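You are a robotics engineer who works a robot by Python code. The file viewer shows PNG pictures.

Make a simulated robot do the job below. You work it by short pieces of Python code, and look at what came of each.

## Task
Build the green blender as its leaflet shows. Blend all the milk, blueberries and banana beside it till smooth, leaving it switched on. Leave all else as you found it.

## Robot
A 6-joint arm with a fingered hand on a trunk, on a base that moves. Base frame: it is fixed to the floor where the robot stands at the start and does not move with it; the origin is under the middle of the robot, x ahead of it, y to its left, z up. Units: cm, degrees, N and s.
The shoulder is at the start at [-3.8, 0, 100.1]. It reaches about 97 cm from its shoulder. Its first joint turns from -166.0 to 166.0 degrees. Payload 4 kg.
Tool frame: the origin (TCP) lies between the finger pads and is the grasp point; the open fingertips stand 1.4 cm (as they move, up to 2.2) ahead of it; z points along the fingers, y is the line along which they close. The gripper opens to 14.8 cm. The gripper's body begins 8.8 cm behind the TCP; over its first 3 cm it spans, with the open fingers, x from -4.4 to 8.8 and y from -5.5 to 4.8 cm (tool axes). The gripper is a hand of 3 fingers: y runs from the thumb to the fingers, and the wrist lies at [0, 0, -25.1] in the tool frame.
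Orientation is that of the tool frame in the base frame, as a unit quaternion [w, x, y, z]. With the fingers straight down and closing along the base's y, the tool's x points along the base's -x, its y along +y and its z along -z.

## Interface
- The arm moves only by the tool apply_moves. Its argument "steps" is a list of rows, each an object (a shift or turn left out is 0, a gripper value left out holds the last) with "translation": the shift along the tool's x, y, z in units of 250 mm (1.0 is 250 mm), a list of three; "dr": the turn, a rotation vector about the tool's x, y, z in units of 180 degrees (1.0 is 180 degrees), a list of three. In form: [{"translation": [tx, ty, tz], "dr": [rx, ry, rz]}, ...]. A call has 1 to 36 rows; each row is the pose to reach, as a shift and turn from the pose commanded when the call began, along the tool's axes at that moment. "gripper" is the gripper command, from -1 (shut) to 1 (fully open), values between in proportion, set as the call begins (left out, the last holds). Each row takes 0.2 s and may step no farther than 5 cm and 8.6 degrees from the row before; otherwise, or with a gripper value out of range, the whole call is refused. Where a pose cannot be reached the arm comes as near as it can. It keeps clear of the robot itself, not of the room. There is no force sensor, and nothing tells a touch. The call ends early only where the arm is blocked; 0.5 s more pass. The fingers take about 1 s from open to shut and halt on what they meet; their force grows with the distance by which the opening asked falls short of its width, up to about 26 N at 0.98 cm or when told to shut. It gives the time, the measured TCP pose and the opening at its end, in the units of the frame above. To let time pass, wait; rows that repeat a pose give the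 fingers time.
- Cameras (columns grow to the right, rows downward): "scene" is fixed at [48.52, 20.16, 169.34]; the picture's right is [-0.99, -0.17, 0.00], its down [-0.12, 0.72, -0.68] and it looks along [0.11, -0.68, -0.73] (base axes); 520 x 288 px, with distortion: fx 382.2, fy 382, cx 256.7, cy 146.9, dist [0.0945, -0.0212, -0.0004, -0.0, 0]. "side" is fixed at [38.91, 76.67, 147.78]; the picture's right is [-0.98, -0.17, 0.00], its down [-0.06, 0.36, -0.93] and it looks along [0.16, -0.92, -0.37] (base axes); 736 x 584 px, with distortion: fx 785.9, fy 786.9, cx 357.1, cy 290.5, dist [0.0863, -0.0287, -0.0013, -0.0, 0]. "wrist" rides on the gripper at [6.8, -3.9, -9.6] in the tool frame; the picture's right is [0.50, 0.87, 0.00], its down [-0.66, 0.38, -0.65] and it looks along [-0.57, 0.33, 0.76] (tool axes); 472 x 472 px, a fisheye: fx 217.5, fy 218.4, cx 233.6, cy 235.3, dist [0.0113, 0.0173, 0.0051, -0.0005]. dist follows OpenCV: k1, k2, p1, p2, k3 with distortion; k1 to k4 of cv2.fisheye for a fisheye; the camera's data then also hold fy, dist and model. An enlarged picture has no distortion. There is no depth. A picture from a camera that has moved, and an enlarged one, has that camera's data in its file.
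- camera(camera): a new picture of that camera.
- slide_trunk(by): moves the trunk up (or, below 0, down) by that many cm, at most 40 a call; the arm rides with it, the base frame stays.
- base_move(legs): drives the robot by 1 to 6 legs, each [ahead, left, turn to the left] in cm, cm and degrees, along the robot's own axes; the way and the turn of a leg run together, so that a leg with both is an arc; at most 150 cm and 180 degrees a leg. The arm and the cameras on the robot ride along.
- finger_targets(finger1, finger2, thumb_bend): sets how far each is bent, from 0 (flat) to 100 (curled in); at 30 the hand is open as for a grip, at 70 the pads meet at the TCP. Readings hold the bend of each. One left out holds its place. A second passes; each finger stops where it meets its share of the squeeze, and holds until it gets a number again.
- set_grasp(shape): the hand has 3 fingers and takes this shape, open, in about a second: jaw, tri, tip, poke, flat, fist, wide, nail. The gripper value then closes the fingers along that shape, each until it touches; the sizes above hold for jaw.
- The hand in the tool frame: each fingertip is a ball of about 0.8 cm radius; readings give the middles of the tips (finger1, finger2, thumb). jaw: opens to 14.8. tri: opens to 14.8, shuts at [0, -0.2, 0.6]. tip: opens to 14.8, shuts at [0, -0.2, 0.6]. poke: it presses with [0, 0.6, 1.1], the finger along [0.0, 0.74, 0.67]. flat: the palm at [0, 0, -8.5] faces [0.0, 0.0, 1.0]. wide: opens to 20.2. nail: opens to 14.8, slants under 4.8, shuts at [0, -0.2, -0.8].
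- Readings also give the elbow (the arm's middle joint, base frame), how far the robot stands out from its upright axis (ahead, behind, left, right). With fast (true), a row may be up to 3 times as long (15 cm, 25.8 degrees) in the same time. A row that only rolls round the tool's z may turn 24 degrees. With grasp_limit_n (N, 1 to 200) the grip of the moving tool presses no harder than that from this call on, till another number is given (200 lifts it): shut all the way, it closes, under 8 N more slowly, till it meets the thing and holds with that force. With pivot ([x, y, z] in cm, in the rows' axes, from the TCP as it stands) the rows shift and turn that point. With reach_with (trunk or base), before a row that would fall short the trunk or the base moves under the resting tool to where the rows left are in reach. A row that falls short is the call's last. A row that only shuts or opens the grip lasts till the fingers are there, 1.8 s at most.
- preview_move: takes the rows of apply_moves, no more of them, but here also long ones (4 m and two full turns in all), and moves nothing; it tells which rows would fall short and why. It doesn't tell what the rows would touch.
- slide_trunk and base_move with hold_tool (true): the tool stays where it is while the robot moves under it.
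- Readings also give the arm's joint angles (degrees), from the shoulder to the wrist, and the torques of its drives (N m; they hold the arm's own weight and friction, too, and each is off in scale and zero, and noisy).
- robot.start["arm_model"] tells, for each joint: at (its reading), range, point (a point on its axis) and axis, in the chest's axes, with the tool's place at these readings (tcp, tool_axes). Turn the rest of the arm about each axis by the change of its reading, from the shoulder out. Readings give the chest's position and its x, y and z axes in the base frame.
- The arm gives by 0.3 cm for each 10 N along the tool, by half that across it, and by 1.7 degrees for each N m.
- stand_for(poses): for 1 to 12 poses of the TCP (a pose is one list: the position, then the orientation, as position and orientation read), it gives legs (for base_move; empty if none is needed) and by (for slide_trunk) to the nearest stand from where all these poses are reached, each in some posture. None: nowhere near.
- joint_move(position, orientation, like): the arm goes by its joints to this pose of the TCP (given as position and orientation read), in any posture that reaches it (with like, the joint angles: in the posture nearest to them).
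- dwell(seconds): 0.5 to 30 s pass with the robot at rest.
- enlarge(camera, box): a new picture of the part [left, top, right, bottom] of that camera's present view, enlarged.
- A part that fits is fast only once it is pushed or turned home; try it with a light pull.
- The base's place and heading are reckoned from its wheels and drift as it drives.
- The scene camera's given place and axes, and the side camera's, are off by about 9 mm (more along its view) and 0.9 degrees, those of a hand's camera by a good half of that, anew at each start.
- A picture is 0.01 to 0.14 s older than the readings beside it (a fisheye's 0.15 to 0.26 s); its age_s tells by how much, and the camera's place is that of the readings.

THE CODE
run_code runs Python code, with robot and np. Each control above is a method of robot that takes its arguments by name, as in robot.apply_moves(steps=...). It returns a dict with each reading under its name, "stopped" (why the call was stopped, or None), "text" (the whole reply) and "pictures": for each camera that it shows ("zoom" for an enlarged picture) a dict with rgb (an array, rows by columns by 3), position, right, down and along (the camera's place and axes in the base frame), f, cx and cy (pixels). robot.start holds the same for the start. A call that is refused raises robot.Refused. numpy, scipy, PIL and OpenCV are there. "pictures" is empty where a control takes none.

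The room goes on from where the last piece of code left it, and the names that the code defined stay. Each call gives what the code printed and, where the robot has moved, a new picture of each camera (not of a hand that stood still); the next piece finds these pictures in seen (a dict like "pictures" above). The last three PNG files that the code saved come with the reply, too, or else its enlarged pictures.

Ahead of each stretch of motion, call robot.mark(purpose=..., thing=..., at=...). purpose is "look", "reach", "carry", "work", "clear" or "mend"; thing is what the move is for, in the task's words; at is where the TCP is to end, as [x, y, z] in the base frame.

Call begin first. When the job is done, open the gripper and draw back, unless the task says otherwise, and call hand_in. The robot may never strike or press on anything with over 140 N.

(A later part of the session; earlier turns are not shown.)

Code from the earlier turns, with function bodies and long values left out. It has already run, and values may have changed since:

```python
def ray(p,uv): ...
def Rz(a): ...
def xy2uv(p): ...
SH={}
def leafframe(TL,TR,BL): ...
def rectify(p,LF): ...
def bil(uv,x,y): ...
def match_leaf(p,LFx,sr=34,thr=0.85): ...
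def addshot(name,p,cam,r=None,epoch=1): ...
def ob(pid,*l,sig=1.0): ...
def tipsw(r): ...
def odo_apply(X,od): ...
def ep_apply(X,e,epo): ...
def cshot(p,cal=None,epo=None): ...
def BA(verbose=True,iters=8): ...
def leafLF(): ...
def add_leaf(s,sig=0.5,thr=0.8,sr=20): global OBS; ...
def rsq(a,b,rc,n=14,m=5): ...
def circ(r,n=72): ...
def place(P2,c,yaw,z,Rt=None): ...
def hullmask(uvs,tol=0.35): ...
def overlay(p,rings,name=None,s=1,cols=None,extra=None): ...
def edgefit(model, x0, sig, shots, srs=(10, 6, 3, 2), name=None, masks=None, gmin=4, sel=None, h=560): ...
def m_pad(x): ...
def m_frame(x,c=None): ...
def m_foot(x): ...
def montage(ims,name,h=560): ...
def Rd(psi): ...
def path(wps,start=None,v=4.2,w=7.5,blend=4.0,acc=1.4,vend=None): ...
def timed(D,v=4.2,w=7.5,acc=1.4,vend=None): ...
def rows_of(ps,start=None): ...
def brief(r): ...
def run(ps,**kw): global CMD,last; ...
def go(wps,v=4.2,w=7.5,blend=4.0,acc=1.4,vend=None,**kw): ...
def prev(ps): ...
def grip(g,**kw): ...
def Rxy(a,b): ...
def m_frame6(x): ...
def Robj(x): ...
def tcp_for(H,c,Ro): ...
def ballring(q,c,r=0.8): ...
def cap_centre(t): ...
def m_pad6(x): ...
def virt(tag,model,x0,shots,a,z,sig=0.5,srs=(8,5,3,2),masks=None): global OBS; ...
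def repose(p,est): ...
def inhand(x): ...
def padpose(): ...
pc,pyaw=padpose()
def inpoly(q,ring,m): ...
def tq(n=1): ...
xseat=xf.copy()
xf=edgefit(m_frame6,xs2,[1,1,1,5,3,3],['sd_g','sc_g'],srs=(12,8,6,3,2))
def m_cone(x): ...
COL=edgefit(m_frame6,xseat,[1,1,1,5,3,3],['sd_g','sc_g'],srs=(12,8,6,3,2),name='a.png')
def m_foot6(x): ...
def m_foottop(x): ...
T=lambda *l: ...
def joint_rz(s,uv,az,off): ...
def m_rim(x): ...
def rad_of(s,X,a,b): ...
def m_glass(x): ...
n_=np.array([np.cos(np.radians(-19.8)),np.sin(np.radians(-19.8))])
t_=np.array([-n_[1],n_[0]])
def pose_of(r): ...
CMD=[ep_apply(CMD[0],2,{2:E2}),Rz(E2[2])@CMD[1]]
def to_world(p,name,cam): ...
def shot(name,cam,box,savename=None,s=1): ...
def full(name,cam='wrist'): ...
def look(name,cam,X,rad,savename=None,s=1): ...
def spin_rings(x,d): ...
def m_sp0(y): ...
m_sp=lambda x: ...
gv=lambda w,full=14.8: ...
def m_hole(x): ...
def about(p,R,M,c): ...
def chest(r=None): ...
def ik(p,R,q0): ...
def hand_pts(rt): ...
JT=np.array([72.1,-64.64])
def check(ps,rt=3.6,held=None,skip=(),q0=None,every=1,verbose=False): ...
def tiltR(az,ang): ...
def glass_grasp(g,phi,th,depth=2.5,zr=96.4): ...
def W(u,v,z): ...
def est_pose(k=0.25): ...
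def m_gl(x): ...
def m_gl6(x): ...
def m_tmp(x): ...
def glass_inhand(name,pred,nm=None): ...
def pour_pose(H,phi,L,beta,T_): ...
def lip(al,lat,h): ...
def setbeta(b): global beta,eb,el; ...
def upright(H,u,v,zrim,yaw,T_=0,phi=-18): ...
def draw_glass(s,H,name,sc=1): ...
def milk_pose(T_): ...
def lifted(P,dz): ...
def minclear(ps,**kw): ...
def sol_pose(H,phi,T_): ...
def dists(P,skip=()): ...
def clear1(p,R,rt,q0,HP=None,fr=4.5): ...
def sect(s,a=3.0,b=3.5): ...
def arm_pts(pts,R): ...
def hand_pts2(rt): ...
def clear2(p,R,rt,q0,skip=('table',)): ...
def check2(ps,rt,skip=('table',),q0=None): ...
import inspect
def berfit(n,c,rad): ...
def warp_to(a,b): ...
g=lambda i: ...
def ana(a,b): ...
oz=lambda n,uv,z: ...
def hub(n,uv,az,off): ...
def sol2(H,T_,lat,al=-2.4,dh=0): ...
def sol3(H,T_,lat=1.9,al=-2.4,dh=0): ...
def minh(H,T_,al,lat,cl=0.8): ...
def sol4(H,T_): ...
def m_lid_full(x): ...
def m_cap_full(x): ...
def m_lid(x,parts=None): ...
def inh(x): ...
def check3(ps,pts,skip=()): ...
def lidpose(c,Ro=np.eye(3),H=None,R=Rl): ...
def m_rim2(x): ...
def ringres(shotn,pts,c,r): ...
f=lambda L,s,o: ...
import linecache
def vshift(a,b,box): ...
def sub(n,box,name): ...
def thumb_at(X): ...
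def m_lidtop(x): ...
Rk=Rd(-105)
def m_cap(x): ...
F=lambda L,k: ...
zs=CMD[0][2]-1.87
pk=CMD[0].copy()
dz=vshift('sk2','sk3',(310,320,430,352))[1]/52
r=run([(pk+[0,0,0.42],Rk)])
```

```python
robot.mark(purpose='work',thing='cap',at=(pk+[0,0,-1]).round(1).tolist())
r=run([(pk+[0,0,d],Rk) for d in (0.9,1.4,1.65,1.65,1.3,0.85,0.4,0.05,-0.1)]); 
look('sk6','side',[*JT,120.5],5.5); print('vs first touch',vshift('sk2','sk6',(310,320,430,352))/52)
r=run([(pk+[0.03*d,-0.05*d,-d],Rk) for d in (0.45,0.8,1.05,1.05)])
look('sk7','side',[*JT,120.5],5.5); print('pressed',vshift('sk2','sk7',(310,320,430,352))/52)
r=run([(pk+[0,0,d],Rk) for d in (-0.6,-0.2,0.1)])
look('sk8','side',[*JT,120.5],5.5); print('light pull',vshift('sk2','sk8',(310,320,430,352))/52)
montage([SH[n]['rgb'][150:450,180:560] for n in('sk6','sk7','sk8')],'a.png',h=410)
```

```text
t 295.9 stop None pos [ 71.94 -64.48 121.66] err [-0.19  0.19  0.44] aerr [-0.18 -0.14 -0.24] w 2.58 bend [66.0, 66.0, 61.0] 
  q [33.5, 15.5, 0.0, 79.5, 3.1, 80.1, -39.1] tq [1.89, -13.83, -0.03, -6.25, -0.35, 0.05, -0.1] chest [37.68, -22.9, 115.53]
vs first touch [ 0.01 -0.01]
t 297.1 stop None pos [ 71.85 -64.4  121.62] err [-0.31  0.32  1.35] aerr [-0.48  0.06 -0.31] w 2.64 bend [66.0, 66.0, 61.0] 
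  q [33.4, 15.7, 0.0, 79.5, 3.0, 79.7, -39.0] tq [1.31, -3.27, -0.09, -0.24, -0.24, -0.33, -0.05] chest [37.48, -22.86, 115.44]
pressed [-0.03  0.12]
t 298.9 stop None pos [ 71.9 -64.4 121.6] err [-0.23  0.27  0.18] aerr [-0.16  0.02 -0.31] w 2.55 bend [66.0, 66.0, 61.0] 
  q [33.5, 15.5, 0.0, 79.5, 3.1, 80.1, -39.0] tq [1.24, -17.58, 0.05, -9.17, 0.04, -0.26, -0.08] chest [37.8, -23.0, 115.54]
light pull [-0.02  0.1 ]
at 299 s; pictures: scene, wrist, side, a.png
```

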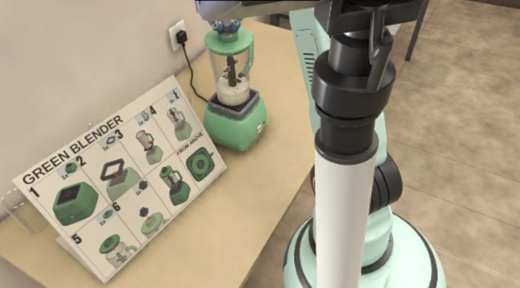

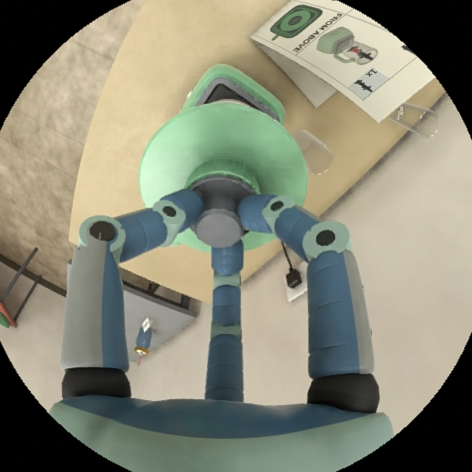

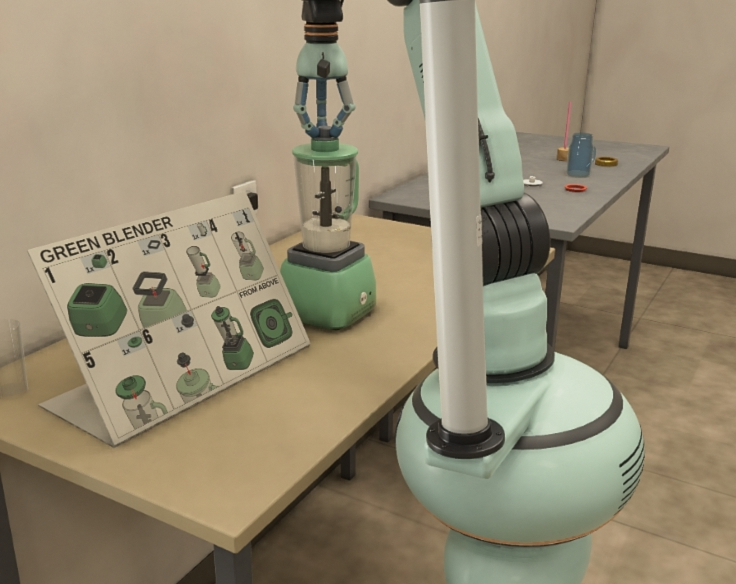

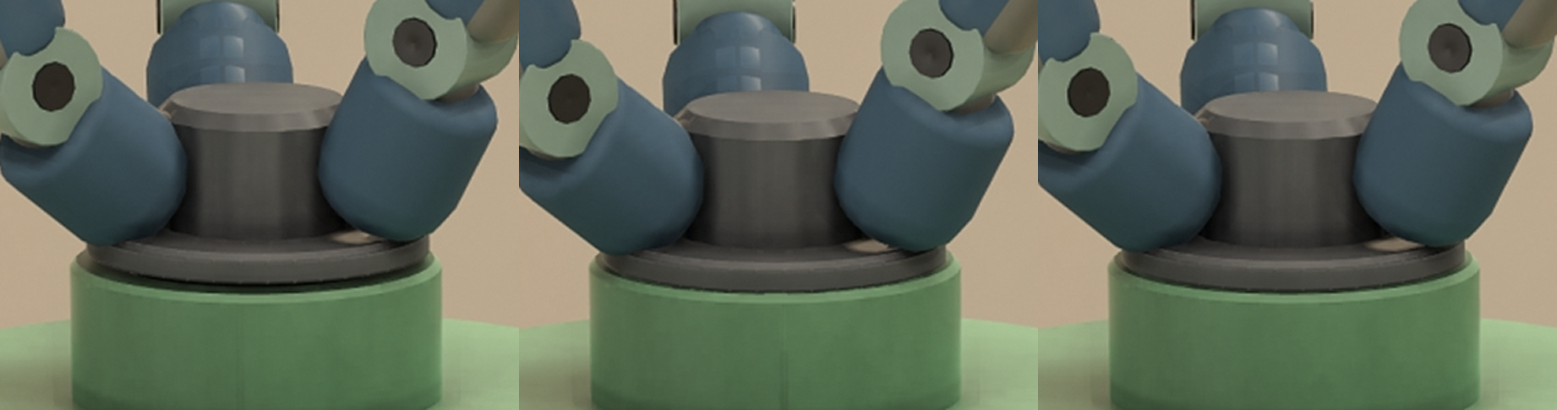

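```python
r=run([(pk+[0,0,-0.12],Rk)])
robot.mark(purpose='clear',thing='cap',at=(pk+[0,0,4]).round(1).tolist())
r=grip(gv(5.2))
look('sk9','side',[*JT,120.5],5.5); print('released',vshift('sk2','sk9',(310,320,430,352))/52)
print('xseat',xseat,'xf',xf,'COL',COL,'pc',pc)
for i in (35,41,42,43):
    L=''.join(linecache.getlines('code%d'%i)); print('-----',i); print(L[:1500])
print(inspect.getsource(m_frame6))
```

```text
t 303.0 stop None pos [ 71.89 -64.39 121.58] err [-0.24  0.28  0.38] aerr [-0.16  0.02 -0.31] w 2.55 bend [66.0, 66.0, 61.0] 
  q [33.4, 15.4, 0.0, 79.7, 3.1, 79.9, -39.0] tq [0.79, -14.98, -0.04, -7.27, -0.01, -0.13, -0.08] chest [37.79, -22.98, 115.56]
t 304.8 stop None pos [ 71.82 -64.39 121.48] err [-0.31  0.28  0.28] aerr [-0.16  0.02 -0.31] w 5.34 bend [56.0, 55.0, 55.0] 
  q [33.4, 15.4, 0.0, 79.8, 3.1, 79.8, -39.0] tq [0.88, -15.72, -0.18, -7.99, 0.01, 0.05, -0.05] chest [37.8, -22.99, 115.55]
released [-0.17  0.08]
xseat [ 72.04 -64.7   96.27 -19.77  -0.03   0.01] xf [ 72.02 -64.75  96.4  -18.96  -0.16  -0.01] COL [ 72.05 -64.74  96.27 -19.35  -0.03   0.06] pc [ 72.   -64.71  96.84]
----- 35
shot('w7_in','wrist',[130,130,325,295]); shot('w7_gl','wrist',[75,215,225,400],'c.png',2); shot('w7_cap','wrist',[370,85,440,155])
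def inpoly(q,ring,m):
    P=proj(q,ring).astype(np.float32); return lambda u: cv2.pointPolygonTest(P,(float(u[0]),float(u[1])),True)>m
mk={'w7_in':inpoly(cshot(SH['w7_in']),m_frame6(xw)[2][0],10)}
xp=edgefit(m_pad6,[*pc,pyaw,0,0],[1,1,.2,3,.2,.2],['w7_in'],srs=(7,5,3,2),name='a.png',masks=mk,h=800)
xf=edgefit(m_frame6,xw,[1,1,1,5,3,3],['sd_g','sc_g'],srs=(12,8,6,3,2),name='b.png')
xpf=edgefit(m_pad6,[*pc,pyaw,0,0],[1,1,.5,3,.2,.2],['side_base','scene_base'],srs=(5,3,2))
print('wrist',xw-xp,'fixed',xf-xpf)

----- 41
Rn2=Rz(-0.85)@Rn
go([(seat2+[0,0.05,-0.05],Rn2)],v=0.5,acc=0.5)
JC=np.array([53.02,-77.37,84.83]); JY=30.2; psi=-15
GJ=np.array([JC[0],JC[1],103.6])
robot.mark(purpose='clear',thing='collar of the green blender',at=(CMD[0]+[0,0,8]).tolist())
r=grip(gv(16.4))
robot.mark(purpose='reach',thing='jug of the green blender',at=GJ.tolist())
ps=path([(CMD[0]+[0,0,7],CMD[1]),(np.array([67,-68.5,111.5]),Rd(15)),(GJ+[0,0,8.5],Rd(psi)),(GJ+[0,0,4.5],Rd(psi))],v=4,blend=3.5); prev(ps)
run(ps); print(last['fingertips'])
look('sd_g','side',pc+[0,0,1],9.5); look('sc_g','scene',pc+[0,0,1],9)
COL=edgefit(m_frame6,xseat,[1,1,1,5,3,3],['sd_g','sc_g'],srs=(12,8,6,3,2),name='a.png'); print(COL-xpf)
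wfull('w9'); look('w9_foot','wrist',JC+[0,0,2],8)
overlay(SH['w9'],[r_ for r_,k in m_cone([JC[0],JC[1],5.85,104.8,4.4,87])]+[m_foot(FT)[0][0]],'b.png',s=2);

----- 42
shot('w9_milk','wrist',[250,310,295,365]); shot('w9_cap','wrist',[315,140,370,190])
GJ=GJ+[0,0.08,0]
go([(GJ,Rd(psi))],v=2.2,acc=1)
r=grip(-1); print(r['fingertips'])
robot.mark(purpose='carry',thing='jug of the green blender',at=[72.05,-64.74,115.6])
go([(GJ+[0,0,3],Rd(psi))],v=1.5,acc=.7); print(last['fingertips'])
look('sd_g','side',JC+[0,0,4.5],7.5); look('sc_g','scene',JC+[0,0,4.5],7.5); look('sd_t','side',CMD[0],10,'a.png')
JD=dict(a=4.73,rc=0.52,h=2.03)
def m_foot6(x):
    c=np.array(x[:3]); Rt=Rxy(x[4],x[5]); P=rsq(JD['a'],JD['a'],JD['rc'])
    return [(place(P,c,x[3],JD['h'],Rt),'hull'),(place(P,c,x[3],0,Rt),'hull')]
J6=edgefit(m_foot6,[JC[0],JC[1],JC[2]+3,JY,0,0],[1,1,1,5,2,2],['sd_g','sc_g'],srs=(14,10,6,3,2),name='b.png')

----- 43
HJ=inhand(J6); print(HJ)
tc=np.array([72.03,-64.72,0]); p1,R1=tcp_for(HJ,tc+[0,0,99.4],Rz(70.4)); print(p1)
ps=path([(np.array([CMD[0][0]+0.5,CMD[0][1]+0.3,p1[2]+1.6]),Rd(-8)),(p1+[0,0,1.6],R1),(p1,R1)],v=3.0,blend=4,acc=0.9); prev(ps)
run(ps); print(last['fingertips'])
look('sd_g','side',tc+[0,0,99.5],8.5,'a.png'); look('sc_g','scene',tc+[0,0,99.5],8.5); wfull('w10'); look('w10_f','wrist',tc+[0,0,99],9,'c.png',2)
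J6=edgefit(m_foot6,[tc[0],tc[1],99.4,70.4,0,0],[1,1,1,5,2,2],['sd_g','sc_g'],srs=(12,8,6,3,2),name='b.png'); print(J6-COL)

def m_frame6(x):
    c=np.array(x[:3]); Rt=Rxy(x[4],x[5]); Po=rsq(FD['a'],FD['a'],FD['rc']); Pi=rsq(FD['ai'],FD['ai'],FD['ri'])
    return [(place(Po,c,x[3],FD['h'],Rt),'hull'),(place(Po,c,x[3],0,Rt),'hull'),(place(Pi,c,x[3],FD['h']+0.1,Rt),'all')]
at 305 s; pictures: scene, wrist, side, 681_zoom.png
```

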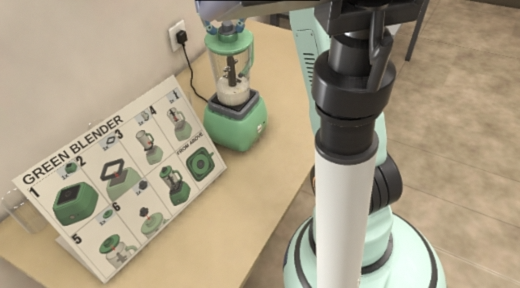

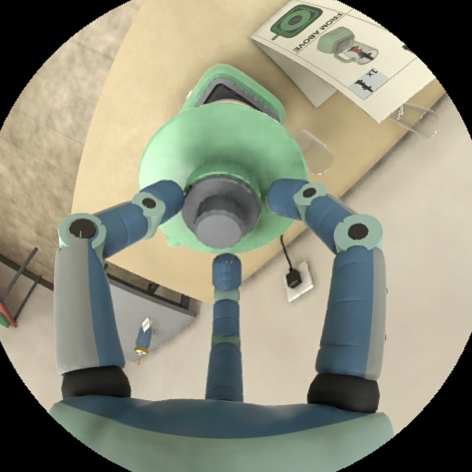

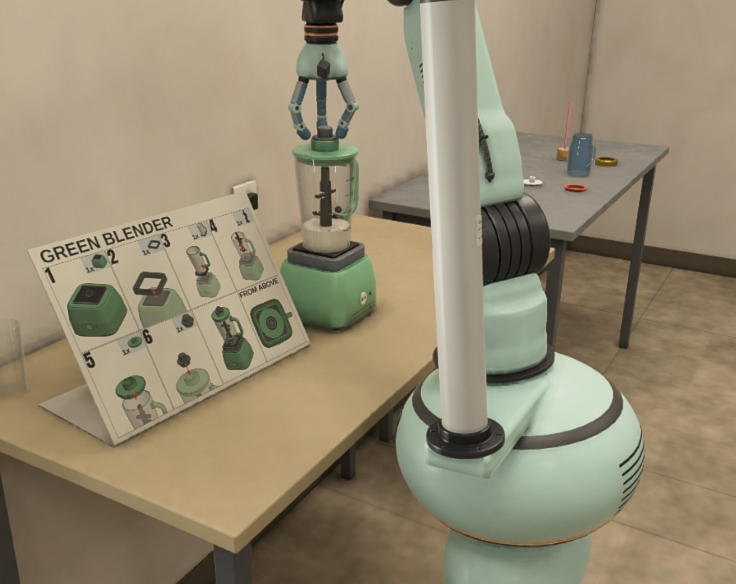

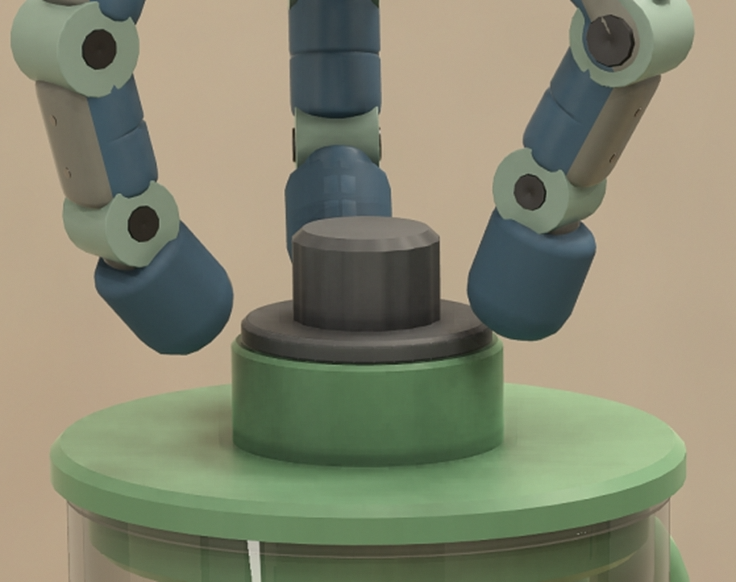

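```python
BT,e=T(('s_btn',(371,302)),('c_btn',(263.4,145.2)),('w_btn',(228,210))); print(BT,e,xy2uv(BT[:2]))
print(T(('s_btn',(371,302)),('c_btn',(263.4,145.2))))
o,d=ray(cshot(SH['w_btn']),(228,210)); print(o,d,o+d*((BT-o)@d))
Rq=tiltR(160.3,45)@Rd(-109.7); PK=np.array([0,0.6,1.1]); nb=np.r_[n_,0]
print(Rq@[0,.74,.67])
def poke_at(s,dz=0): return (BT+nb*s+[0,0,dz]-Rq@PK,Rq)
wps=[(CMD[0]+[-0.5,0.2,4.5],Rk),(np.array([60,-60.5,125]),tiltR(160,6)@Rk),(np.array([55.5,-58.9,108]),tiltR(160,25)@Rd(-108)),poke_at(-8,6.5)]
psb=path(wps); check2(psb,3.6); print(prev(psb+[poke_at(-3,1),poke_at(0.5)]))
check2([poke_at(-8,6.5)],8.2,skip=()); check2([poke_at(0.5)],1.0,skip=(),q0=[60,20,0,140,-50,40,0])
for p,R in psb: print(p.round(1),end=' ')
```

```text
[ 63.96 -61.65  89.64] 0.1314447417621619 [ 81.07 -36.34]
(array([ 64.03, -61.97,  89.51]), np.float64(0.01810544559585548))
[ 50.64 -51.11 102.57] [ 0.62 -0.49 -0.61] [ 63.94 -61.57  89.54]
[ 0.94 -0.34  0.05]
14 {'h_jug': (3.6, 0)} [  34.   -5.    0.   76.    3.   39. -166.] [ 73.  23.   0. 146.  97.  84. -39.]
every row is in reach
fingertips at the last pose, as now bent (base frame): [[65.9, -59.0, 91.0], [63.9, -64.7, 91.0], [61.5, -60.6, 87.3]]
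None
1 {} [  73.   23.    0.  146.   97.   48. -166.] [  73.   23.    0.  146.   97.   48. -166.]
1 {'h_table': (2.3, 0), 'h_base': (-0.8, 0)} [ 57.  36.   0. 138. -62. -48.   7.] [ 57.  36.   0. 138. -62. -48.   7.]
[ 72.  -64.6 122. ] [ 71.8 -64.5 124. ] [ 69.4 -63.7 125.6] [ 65.6 -62.4 125.3] [ 61.9 -61.1 124.8] [ 59.3 -60.2 122.1] [ 58.2 -59.9 118.2] [ 57.2 -59.5 114.4] [ 56.2 -59.1 110.5] [ 55.6 -58.9 106.6] [ 55.4 -58.7 102.6] [ 55.4 -58.6  99.3] [ 55.3 -58.6  97.3] [ 55.3 -58.5  96.5]
at 309 s; pictures: scene, wrist, side
```

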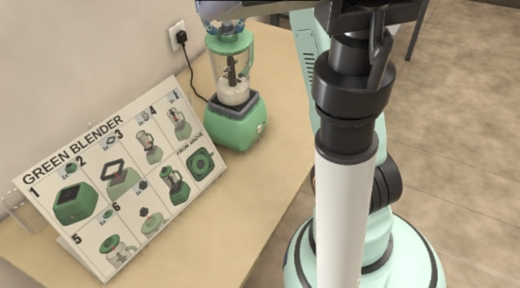

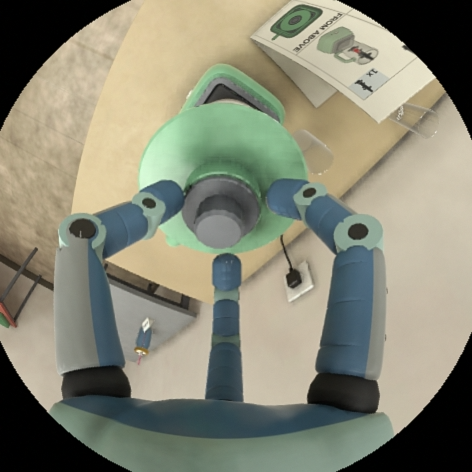

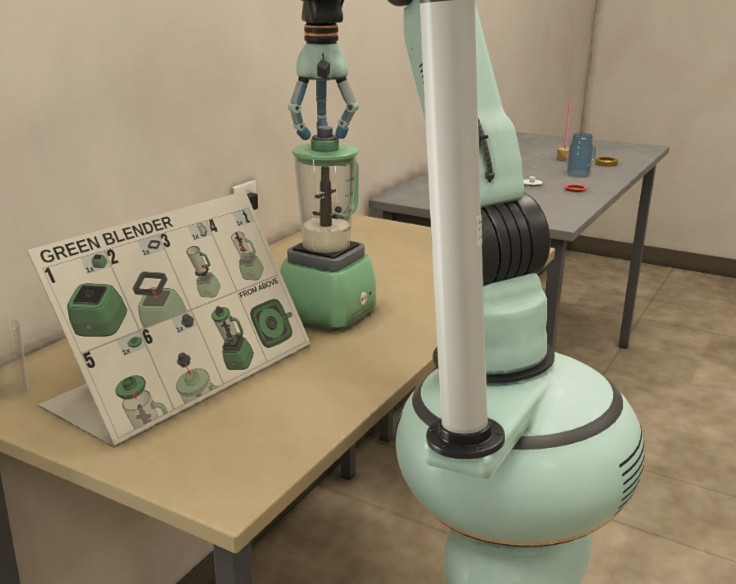

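```python
BT=np.array([63.95,-61.7,89.58])
wps=[(CMD[0]+[-0.3,0.1,4.5],Rk),(np.array([60,-61,125]),tiltR(165,6)@Rk),(np.array([55.5,-60.5,112]),tiltR(170,18)@Rk),(np.array([55.0,-60.5,100]),tiltR(170,33)@Rk)]
psb=path(wps); check2(psb,3.6); check2(psb[-1:],8.2,skip=(),q0=[60,15,0,140,60,35,-130])
robot.mark(purpose='reach',thing='BLEND button',at=poke_at(0)[0].round(1).tolist())
r=run(psb)
r=robot.set_grasp(shape='poke'); last=r; brief(r); print(r['fingertips'],r['bend'])
look('w_b2','wrist',BT,5,'a.png'); look('c_b2','scene',CMD[0]+[0,0,0],14,'b.png'); look('s_b2','side',CMD[0]+[2,0,0],14,'c.png')
```

```text
13 {'h_jug': (3.6, 0)} [  34.   -3.    0.   76.    3.   42. -130.] [ 68.  16.   0. 135.  66.  84. -39.]
1 {} [  68.   15.    0.  135.   66.   42. -130.] [  68.   15.    0.  135.   66.   42. -130.]
t 311.9 stop None pos [ 54.56 -60.5  100.2 ] err [-0.44 -0.    0.2 ] aerr [-0.02 -0.06 -0.12] w 5.31 bend [56.0, 56.0, 55.0] 
  q [69.0, 14.5, 0.0, 135.3, 65.5, 42.2, -129.7] tq [0.73, -11.93, -0.05, -5.03, 0.21, 0.34, 0.01] chest [37.79, -23.0, 115.55]
t 313.6 stop None pos [ 54.57 -60.48 100.24] err [-0.43  0.02  0.24] aerr [-0.09  0.03 -0.15] w 0.0 bend [78.0, 78.0, 93.0] 
  q [68.9, 14.4, 0.0, 135.3, 65.4, 42.2, -129.5] tq [1.11, -11.38, -0.12, -5.0, 0.32, 0.43, -0.05] chest [37.8, -22.99, 115.55]
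[[1.46, 1.02, -3.11], [-1.49, 0.97, -3.14], [-0.04, 0.21, 0.61]] [78.0, 78.0, 93.0]
at 315 s; pictures: scene, wrist, side, a.png, b.png, c.png
```

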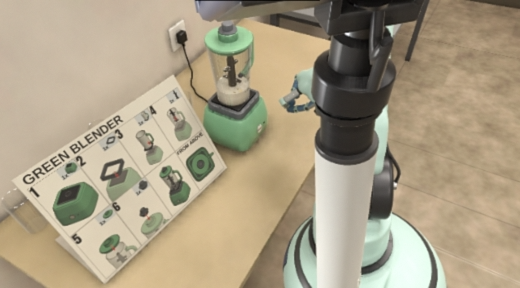

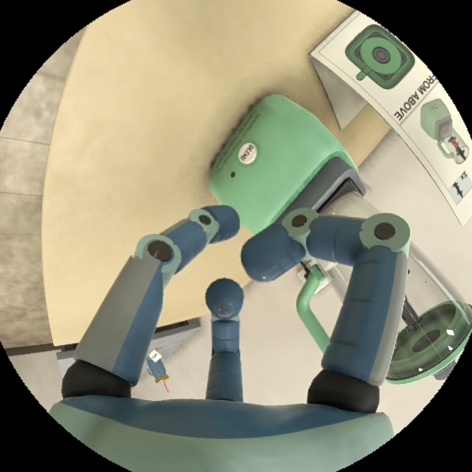

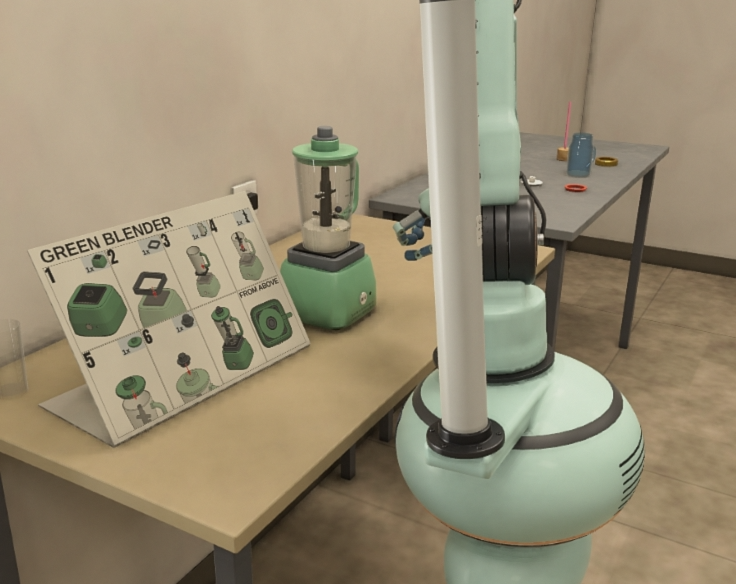

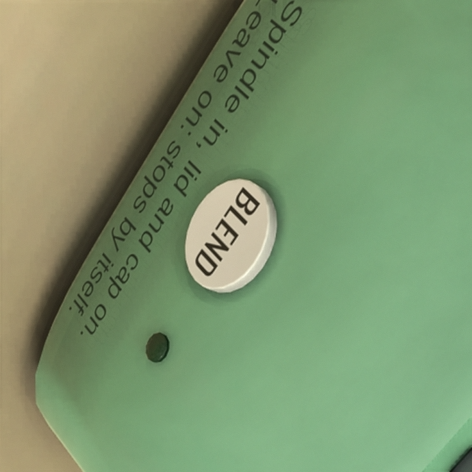

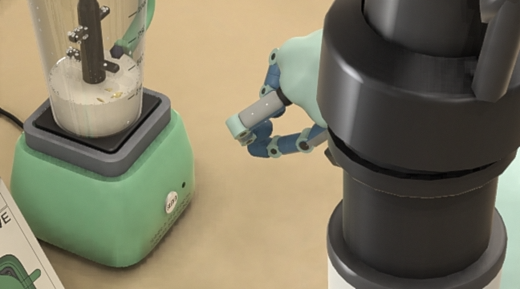

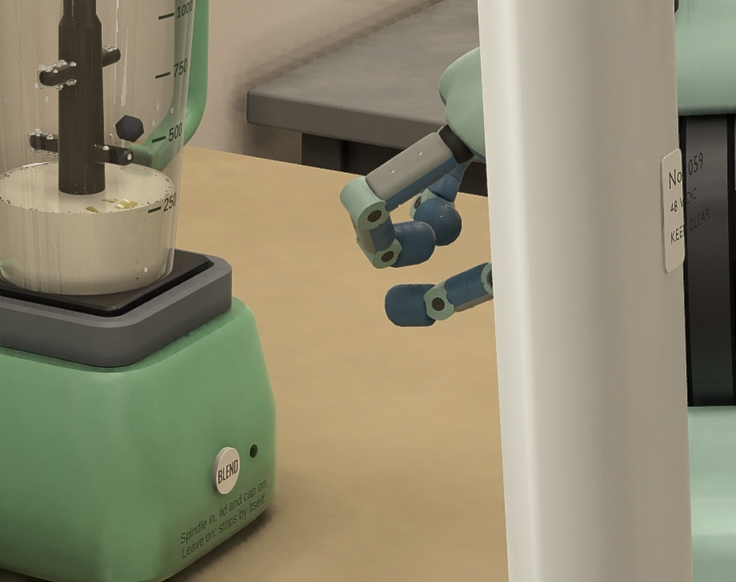

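```python
print(T(('w_b2',(226,234)),('w_btn',(228,210))),T(('w_b2',(226,234)),('s_btn',(371,302))))
o,d=ray(cshot(SH['w_b2']),(226,234)); X=o+d*((BT-o)@nb)/(d@nb); print(X,xy2uv(X[:2]),xy2uv(BT[:2]))
for az,th,psi in ((160,42,-110),(172,42,-100),(180,40,-95)):
    Rq=tiltR(az,th)@Rd(psi); print(az,th,psi,(Rq@[0,.74,.67]).round(2))
    ps=path([poke_at(-3.0,1.0),poke_at(-1.0),poke_at(0.6)],v=2.5,blend=2)
    check2(ps,1.0); prev(ps)
```

```text
(array([ 63.65, -61.4 ,  89.75]), np.float64(0.06033537711906883)) (array([ 63.89, -61.57,  89.58]), np.float64(0.12282039462404336))
[ 63.97 -61.65  89.32] [ 81.07 -36.34] [ 81.07 -36.39]
160 42 -110 [ 0.94 -0.34 -0.  ]
8 {'h_base': (-0.9, 7)} [  56.   16.    0.  136.   69.   40. -172.] [  68.   34.    0.  141.  117.   45. -132.]
every row is in reach
fingertips at the last pose, as now bent (base frame): [[62.7, -59.3, 93.2], [61.5, -62.5, 93.4], [63.9, -61.5, 89.8]]
172 42 -100 [ 0.98 -0.16 -0.  ]
8 {'h_base': (-1.1, 7)} [  58.   16.    0.  132.   68.   42. -164.] [  68.   36.    0.  136.   98.   45. -132.]
every row is in reach
fingertips at the last pose, as now bent (base frame): [[62.3, -59.7, 93.2], [61.7, -63.1, 93.3], [63.9, -61.7, 89.8]]
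180 40 -95 [ 1.   -0.06 -0.04]
8 {'h_base': (-1.1, 7)} [  59.   16.    0.  127.   67.   42. -156.] [  68.   36.    0.  135.   86.   45. -132.]
every row is in reach
fingertips at the last pose, as now bent (base frame): [[62.2, -60.1, 93.4], [62.0, -63.5, 93.3], [63.9, -61.8, 89.9]]
at 315 s; pictures: scene, wrist, side
```

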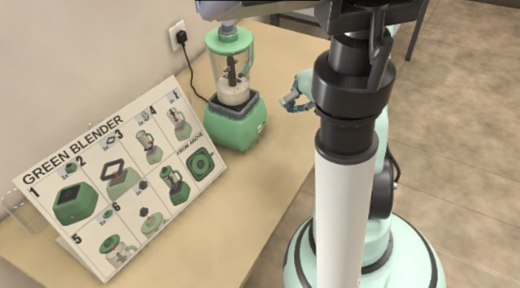

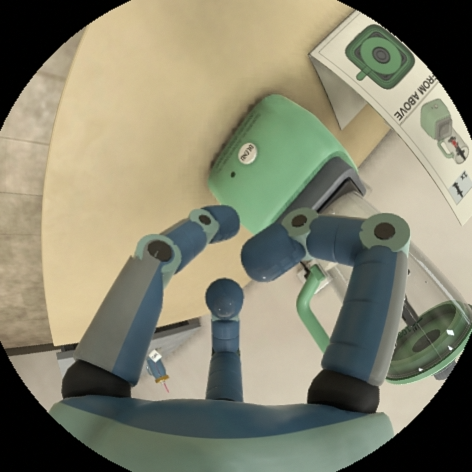

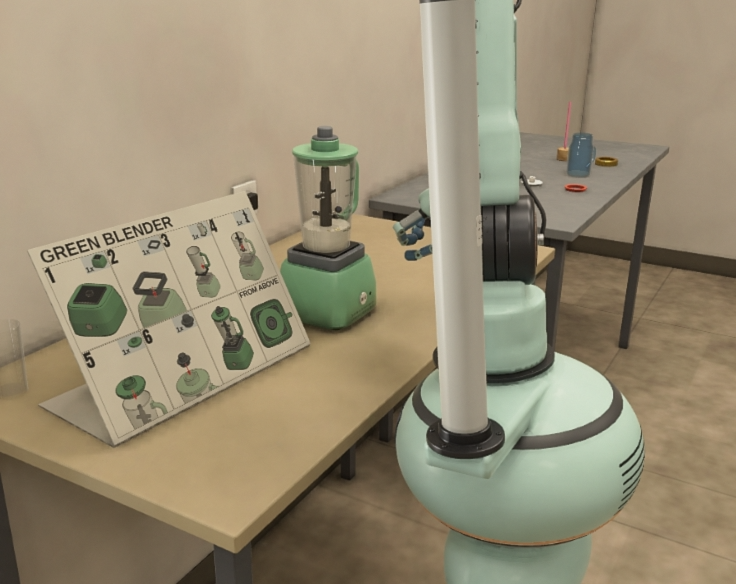

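```python
Rq=tiltR(170,43)@Rd(-102); BT=np.array([63.93,-61.65,89.5]); PK=np.array([-0.04,0.21,0.61])+Rq.T@nb*0.8
ps=path([poke_at(-3.2,1.0),poke_at(-1.0)],v=3,blend=2,vend=(0.8,0.8))
r=run(ps); print(r['fingertips'])
look('w_b3','wrist',BT,4); look('c_b3','scene',BT+[0,0,2],8); look('s_b3','side',BT+[0,0,2],7)
montage([SH['w_b3']['rgb'],SH['s_b3']['rgb']],'a.png',h=640); montage([SH['c_b3']['rgb']],'b.png',h=640)
```

```text
t 316.8 stop None pos [ 61.32 -60.9   90.01] err [-0.36 -0.    0.21] aerr [-0.23  0.04 -0.07] w 0.0 bend [78.0, 78.0, 90.0] 
  q [61.4, 35.6, 0.0, 134.7, 100.7, 46.1, -166.8] tq [1.47, -15.33, -0.12, -2.45, 0.21, 0.82, -0.07] chest [37.79, -22.99, 115.55]
[[1.74, 0.9, -3.28], [-1.67, 0.94, -3.2], [-0.03, 0.16, 0.61]]
at 317 s; pictures: scene, wrist, side, a.png, b.png
```

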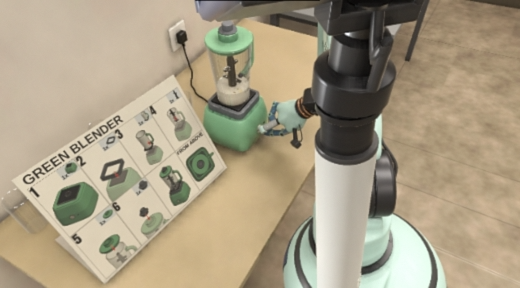

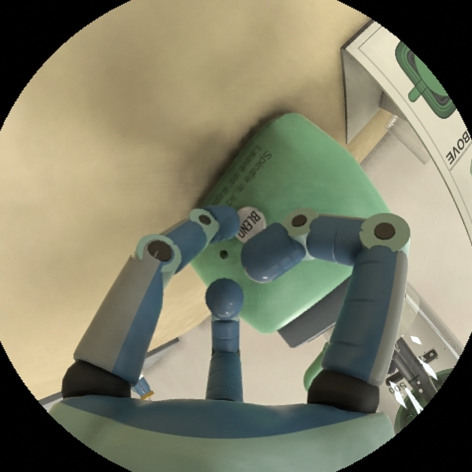

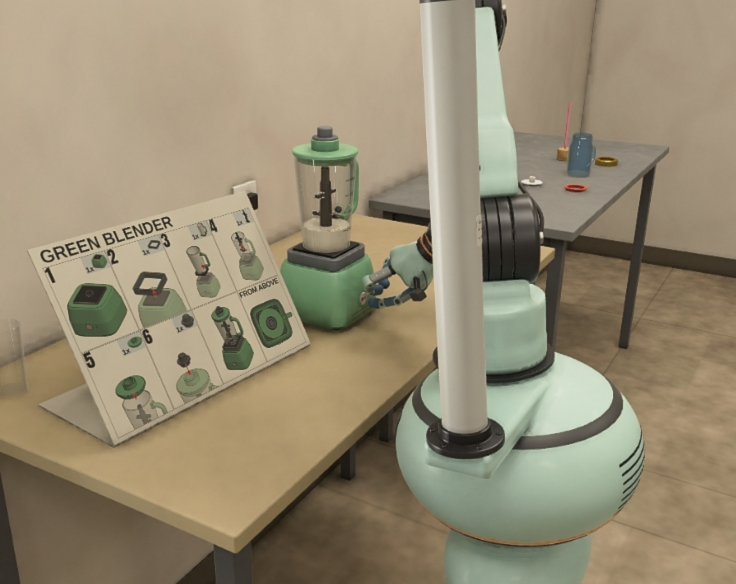

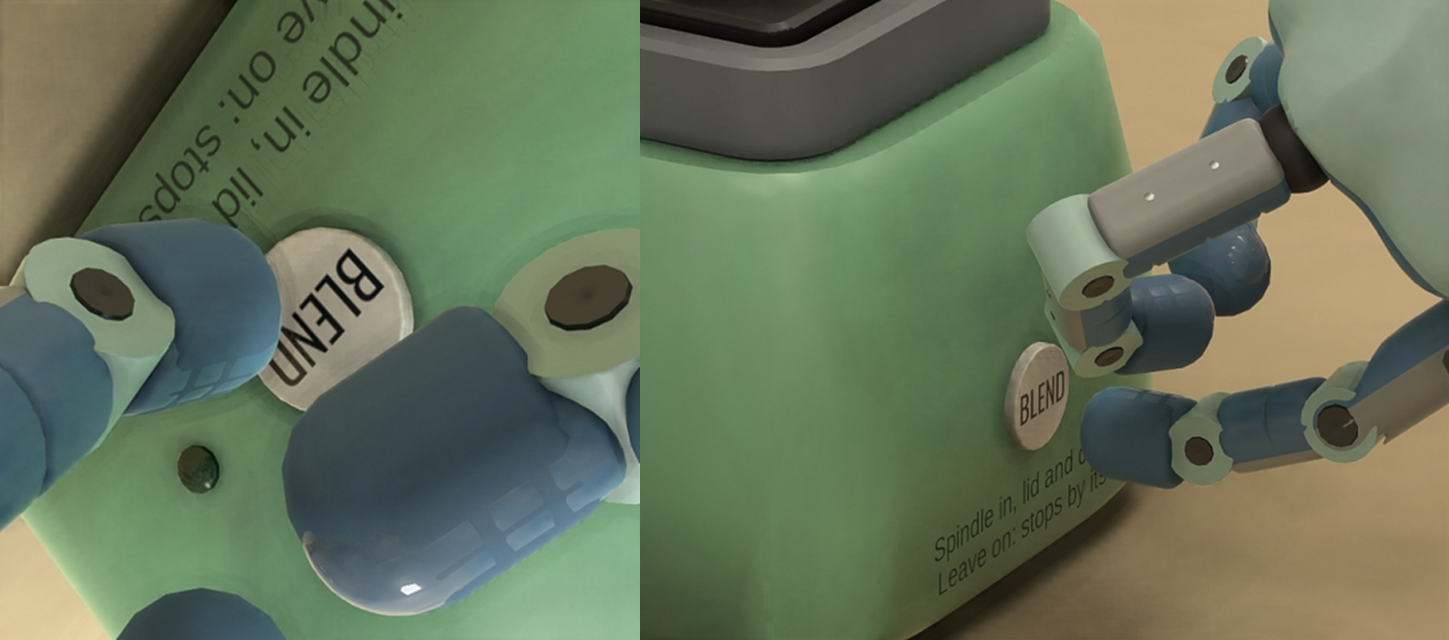

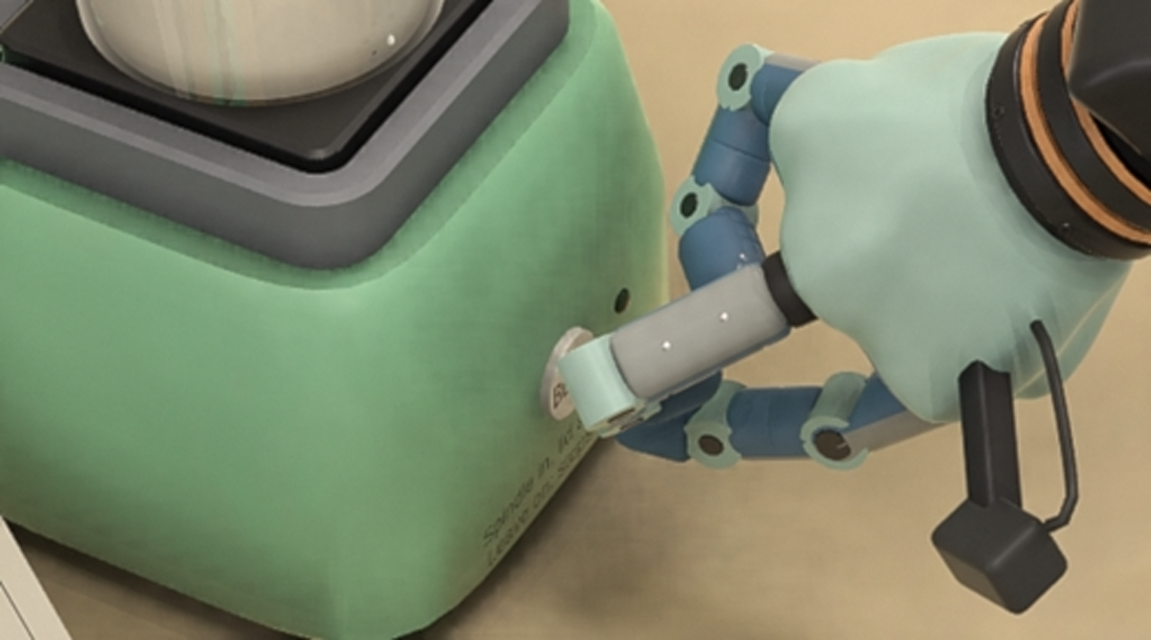

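```python
k=640/472; ks=640/SH['s_b3']['rgb'].shape[0]; kc=640/SH['c_b3']['rgb'].shape[0]
Bw,e=T(('w_b3',(335/k,320/k)),('w_b2',(226,234))); print(Bw,e)
pe,Re=est_pose(); tipc=pe+Re@np.array(last['fingertips'][2]); print(tipc)
B3=np.array([nb,np.r_[t_,0],[0,0,1]])
print('wrist',B3@(Bw-tipc))
o,d=ray(cshot(SH['w_b3']),(335/k,320/k))
for s in (1.5,1.8,2.1): print(s,B3@(o+d*((tipc-o)@nb+s)/(d@nb)-tipc))
tf,e=T(('s_b3',((1122-640)/ks,432/ks)),('c_b3',(650/kc,425/kc))); bf,e2=T(('s_b3',((1042-640)/ks,396/ks)),('c_b3',(573/kc,374/kc))); print('fixed',B3@(bf-tf),e,e2)
```

```text
[ 63.69 -61.35  89.74] 0.11189611555761396
[ 62.11 -61.02  89.52]
wrist [1.59 0.22 0.23]
1.5 [1.5  0.38 0.31]
1.8 [1.8  0.25 0.2 ]
2.1 [2.1  0.13 0.09]
fixed [ 2.5  -0.67  0.08] 0.09209820812233209 0.016761473393634263
at 317 s; pictures: none, as the robot has not moved
```

```python
pb=CMD[0]+0.15*np.r_[t_,0]+[0,0,0.25]
look('s_j0','side',[*JT,108],14); look('s_led0','side',[63.4,-63.5,89.7],3); look('c_led0','scene',[63.4,-63.5,89.7],3.5)
robot.mark(purpose='work',thing='BLEND button',at=(pb+nb*1.5).round(1).tolist())
r=run([(pb+nb*s,Rq) for s in (0.4,0.8,1.1,1.35,1.5)]); print(r['fingertips'][2])
look('w_b4','wrist',BT,4); look('s_b4','side',BT+[0,0,2],7); look('s_j1','side',[*JT,108],14,'b.png')
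montage([SH['w_b4']['rgb'],SH['s_b4']['rgb']],'a.png',h=640)
```

```text
t 318.1 stop None pos [ 62.63 -61.26  90.33] err [-0.52  0.    0.28] aerr [-0.11  0.13 -0.11] w 0.0 bend [78.0, 78.0, 89.0] 
  q [59.2, 34.9, 0.0, 134.1, 101.6, 45.3, -165.0] tq [-0.91, -16.26, -0.06, -3.69, 0.25, 1.71, -0.01] chest [37.7, -23.1, 115.49]
[0.07, -0.14, 0.63]
at 318 s; pictures: scene, wrist, side, b.png, a.png
```

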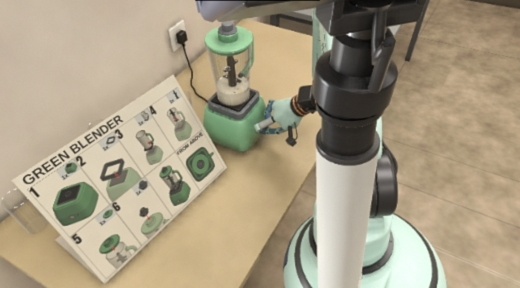

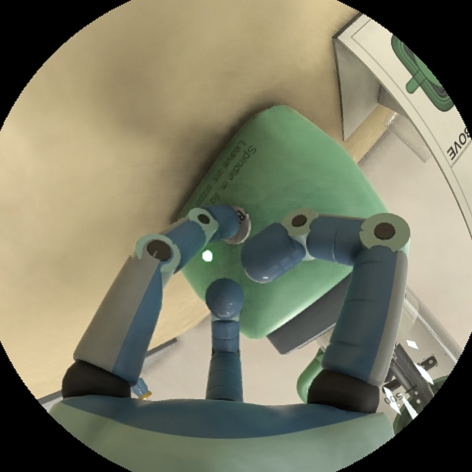

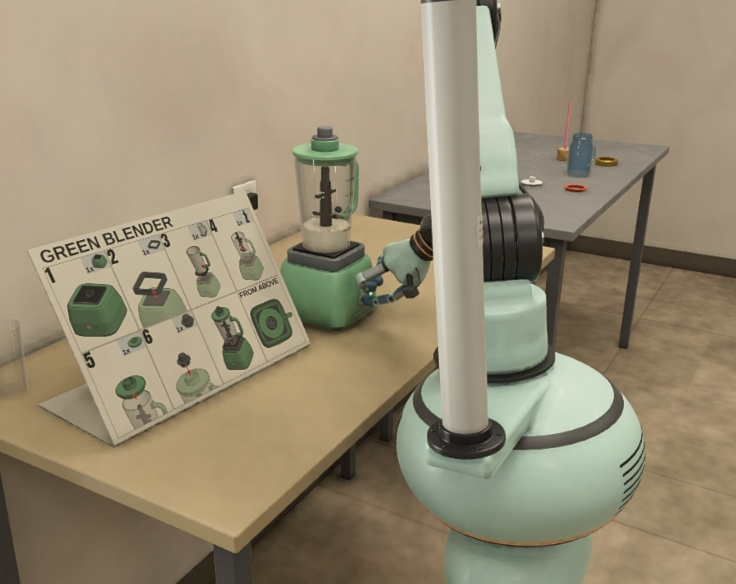

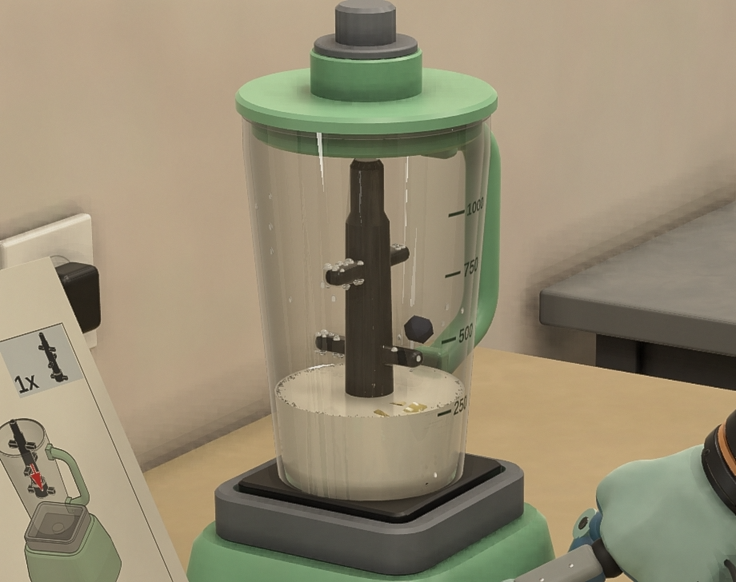

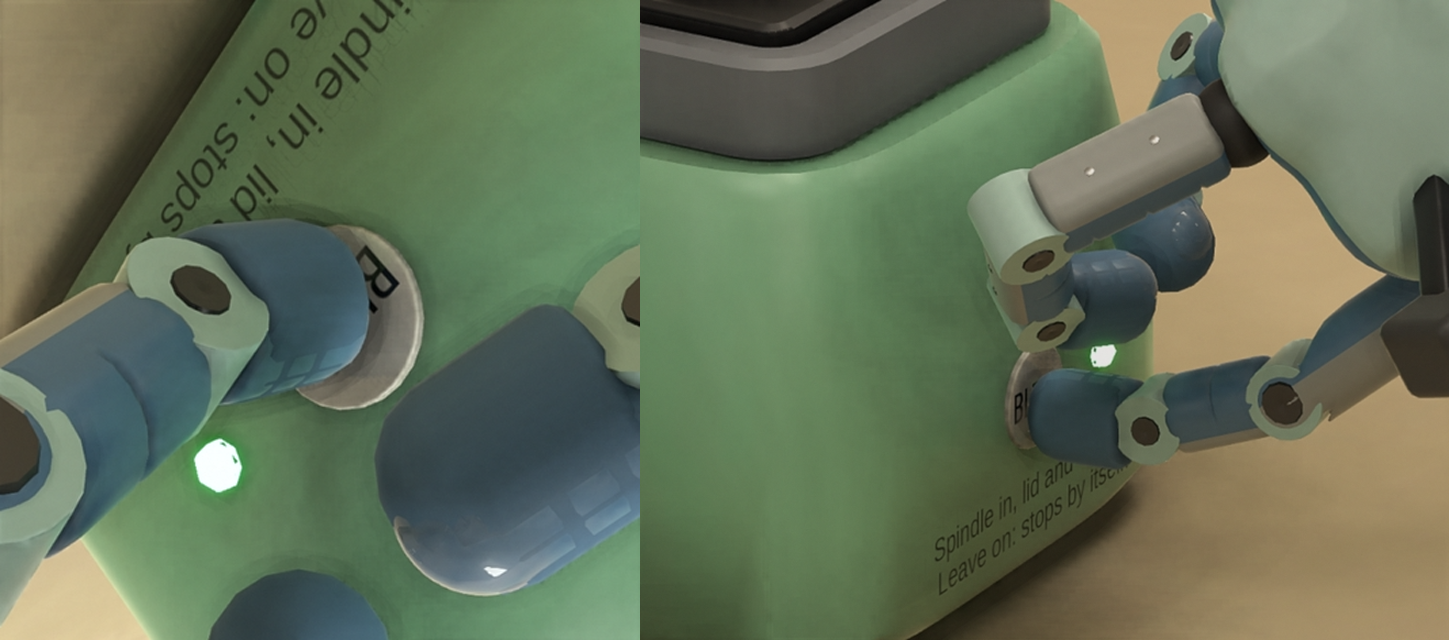

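```python
pend=(np.array([54.5,-60.3,100]),tiltR(170,33)@Rk)
robot.mark(purpose='clear',thing='BLEND button',at=pend[0].tolist())
r=go([(pb-nb*2.0+[0,0,0.5],Rq),pend],v=3,blend=2)
look('s_j2','side',[*JT,103],21); t1=last['time_s']
r=robot.dwell(seconds=3); last=r
look('s_j3','side',[*JT,103],21); look('w_j3','wrist',BT,6)
montage([SH['s_j2']['rgb'][:,150:600],SH['s_j3']['rgb'][:,150:600],SH['w_j3']['rgb']],'a.png',h=582); print(t1,last['time_s'])
```

```text
t 319.8 stop None pos [ 54.26 -60.07 100.31] err [-0.24  0.23  0.31] aerr [-0.33  0.16 -0.13] w 0.0 bend [78.0, 78.0, 90.0] 
  q [69.5, 13.9, 0.0, 135.9, 65.3, 42.2, -130.1] tq [0.84, -10.9, -0.14, -4.91, 0.35, 0.36, -0.08] chest [37.79, -22.94, 115.41]
319.8 322.8
at 323 s; pictures: scene, wrist, side, a.png
```

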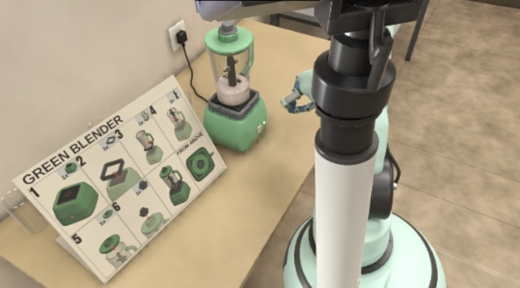

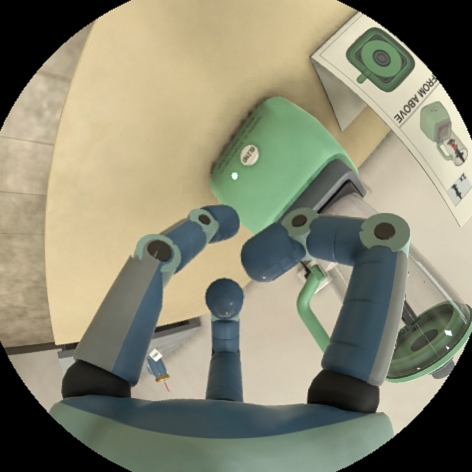

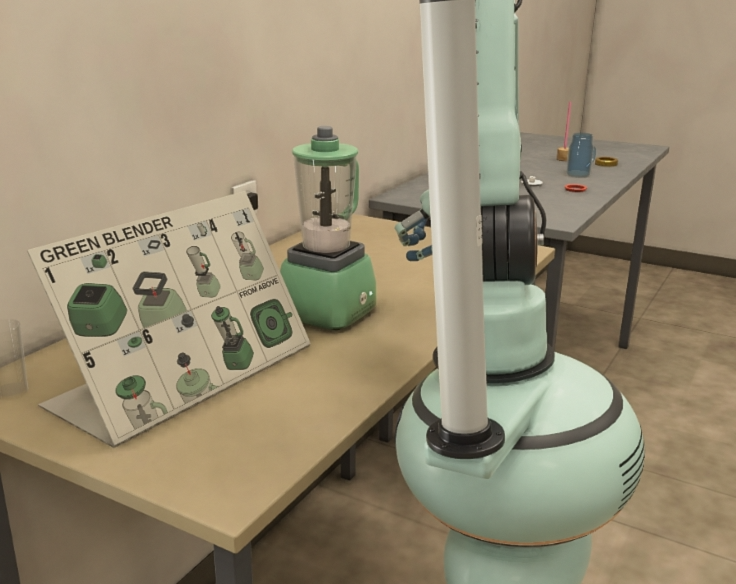

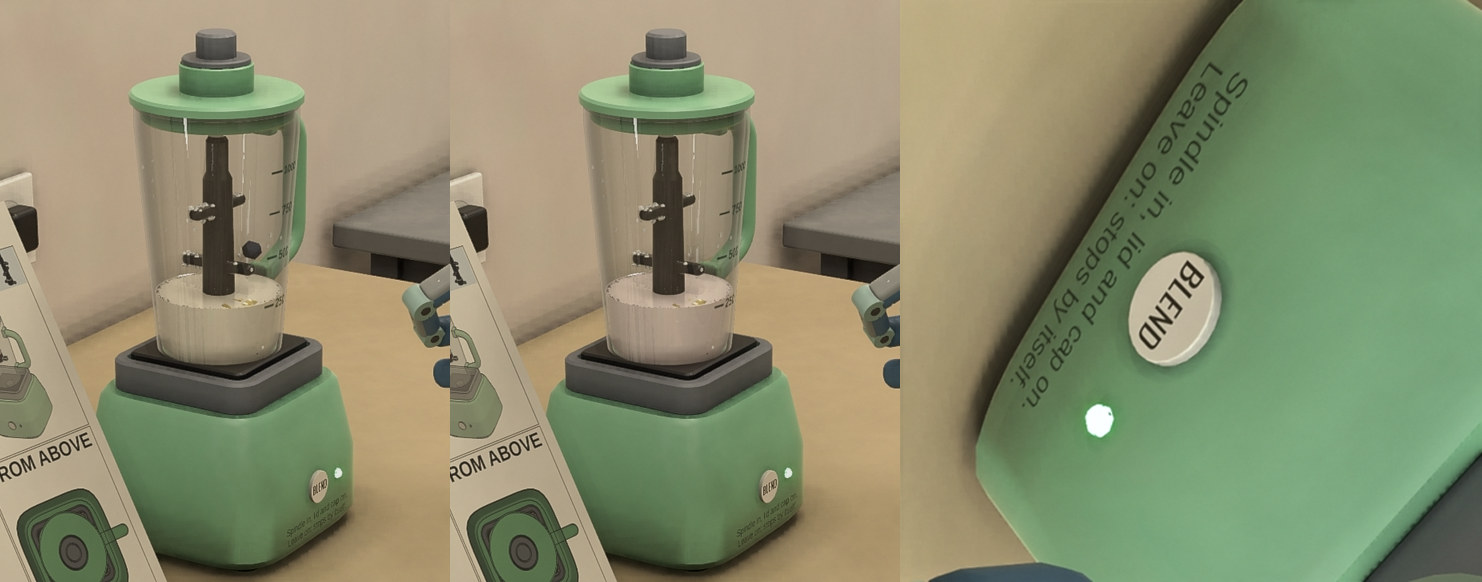

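```python
r=robot.set_grasp(shape='jaw'); last=r; brief(r)
ims=[]
for i in range(6):
    r=robot.dwell(seconds=5); last=r
    look('s_w','side',[*JT,103],21); im=SH['s_w']['rgb']; ims.append(im[60:560,250:510])
    print(r['time_s'],im[320:350,330:400].mean((0,1)).round(1),'lamp',im[470:477,485:492].mean((0,1)).round(0))
montage(ims,'a.png',h=500)
```

```text
t 323.7 stop None pos [ 54.29 -60.08 100.27] err [-0.21  0.22  0.27] aerr [-0.33  0.16 -0.13] w 14.6 bend [31.0, 31.0, 31.0] 
  q [69.4, 14.0, 0.0, 135.9, 65.3, 42.2, -130.1] tq [1.24, -11.43, 0.08, -4.91, 0.26, 0.4, -0.02] chest [37.8, -22.95, 115.41]
328.8 [151.6 123.5 116.4] lamp [211. 224. 208.]
334.4 [145.7 111.9 114.2] lamp [211. 224. 208.]
339.5 [142.9 107.7 109.7] lamp [210. 224. 209.]
344.7 [140.6 104.3 107.5] lamp [211. 224. 208.]
349.7 [140.5 104.2 107.4] lamp [211. 224. 208.]
354.7 [140.5 104.1 107.4] lamp [211. 224. 208.]
at 355 s; pictures: scene, wrist, side, a.png
```

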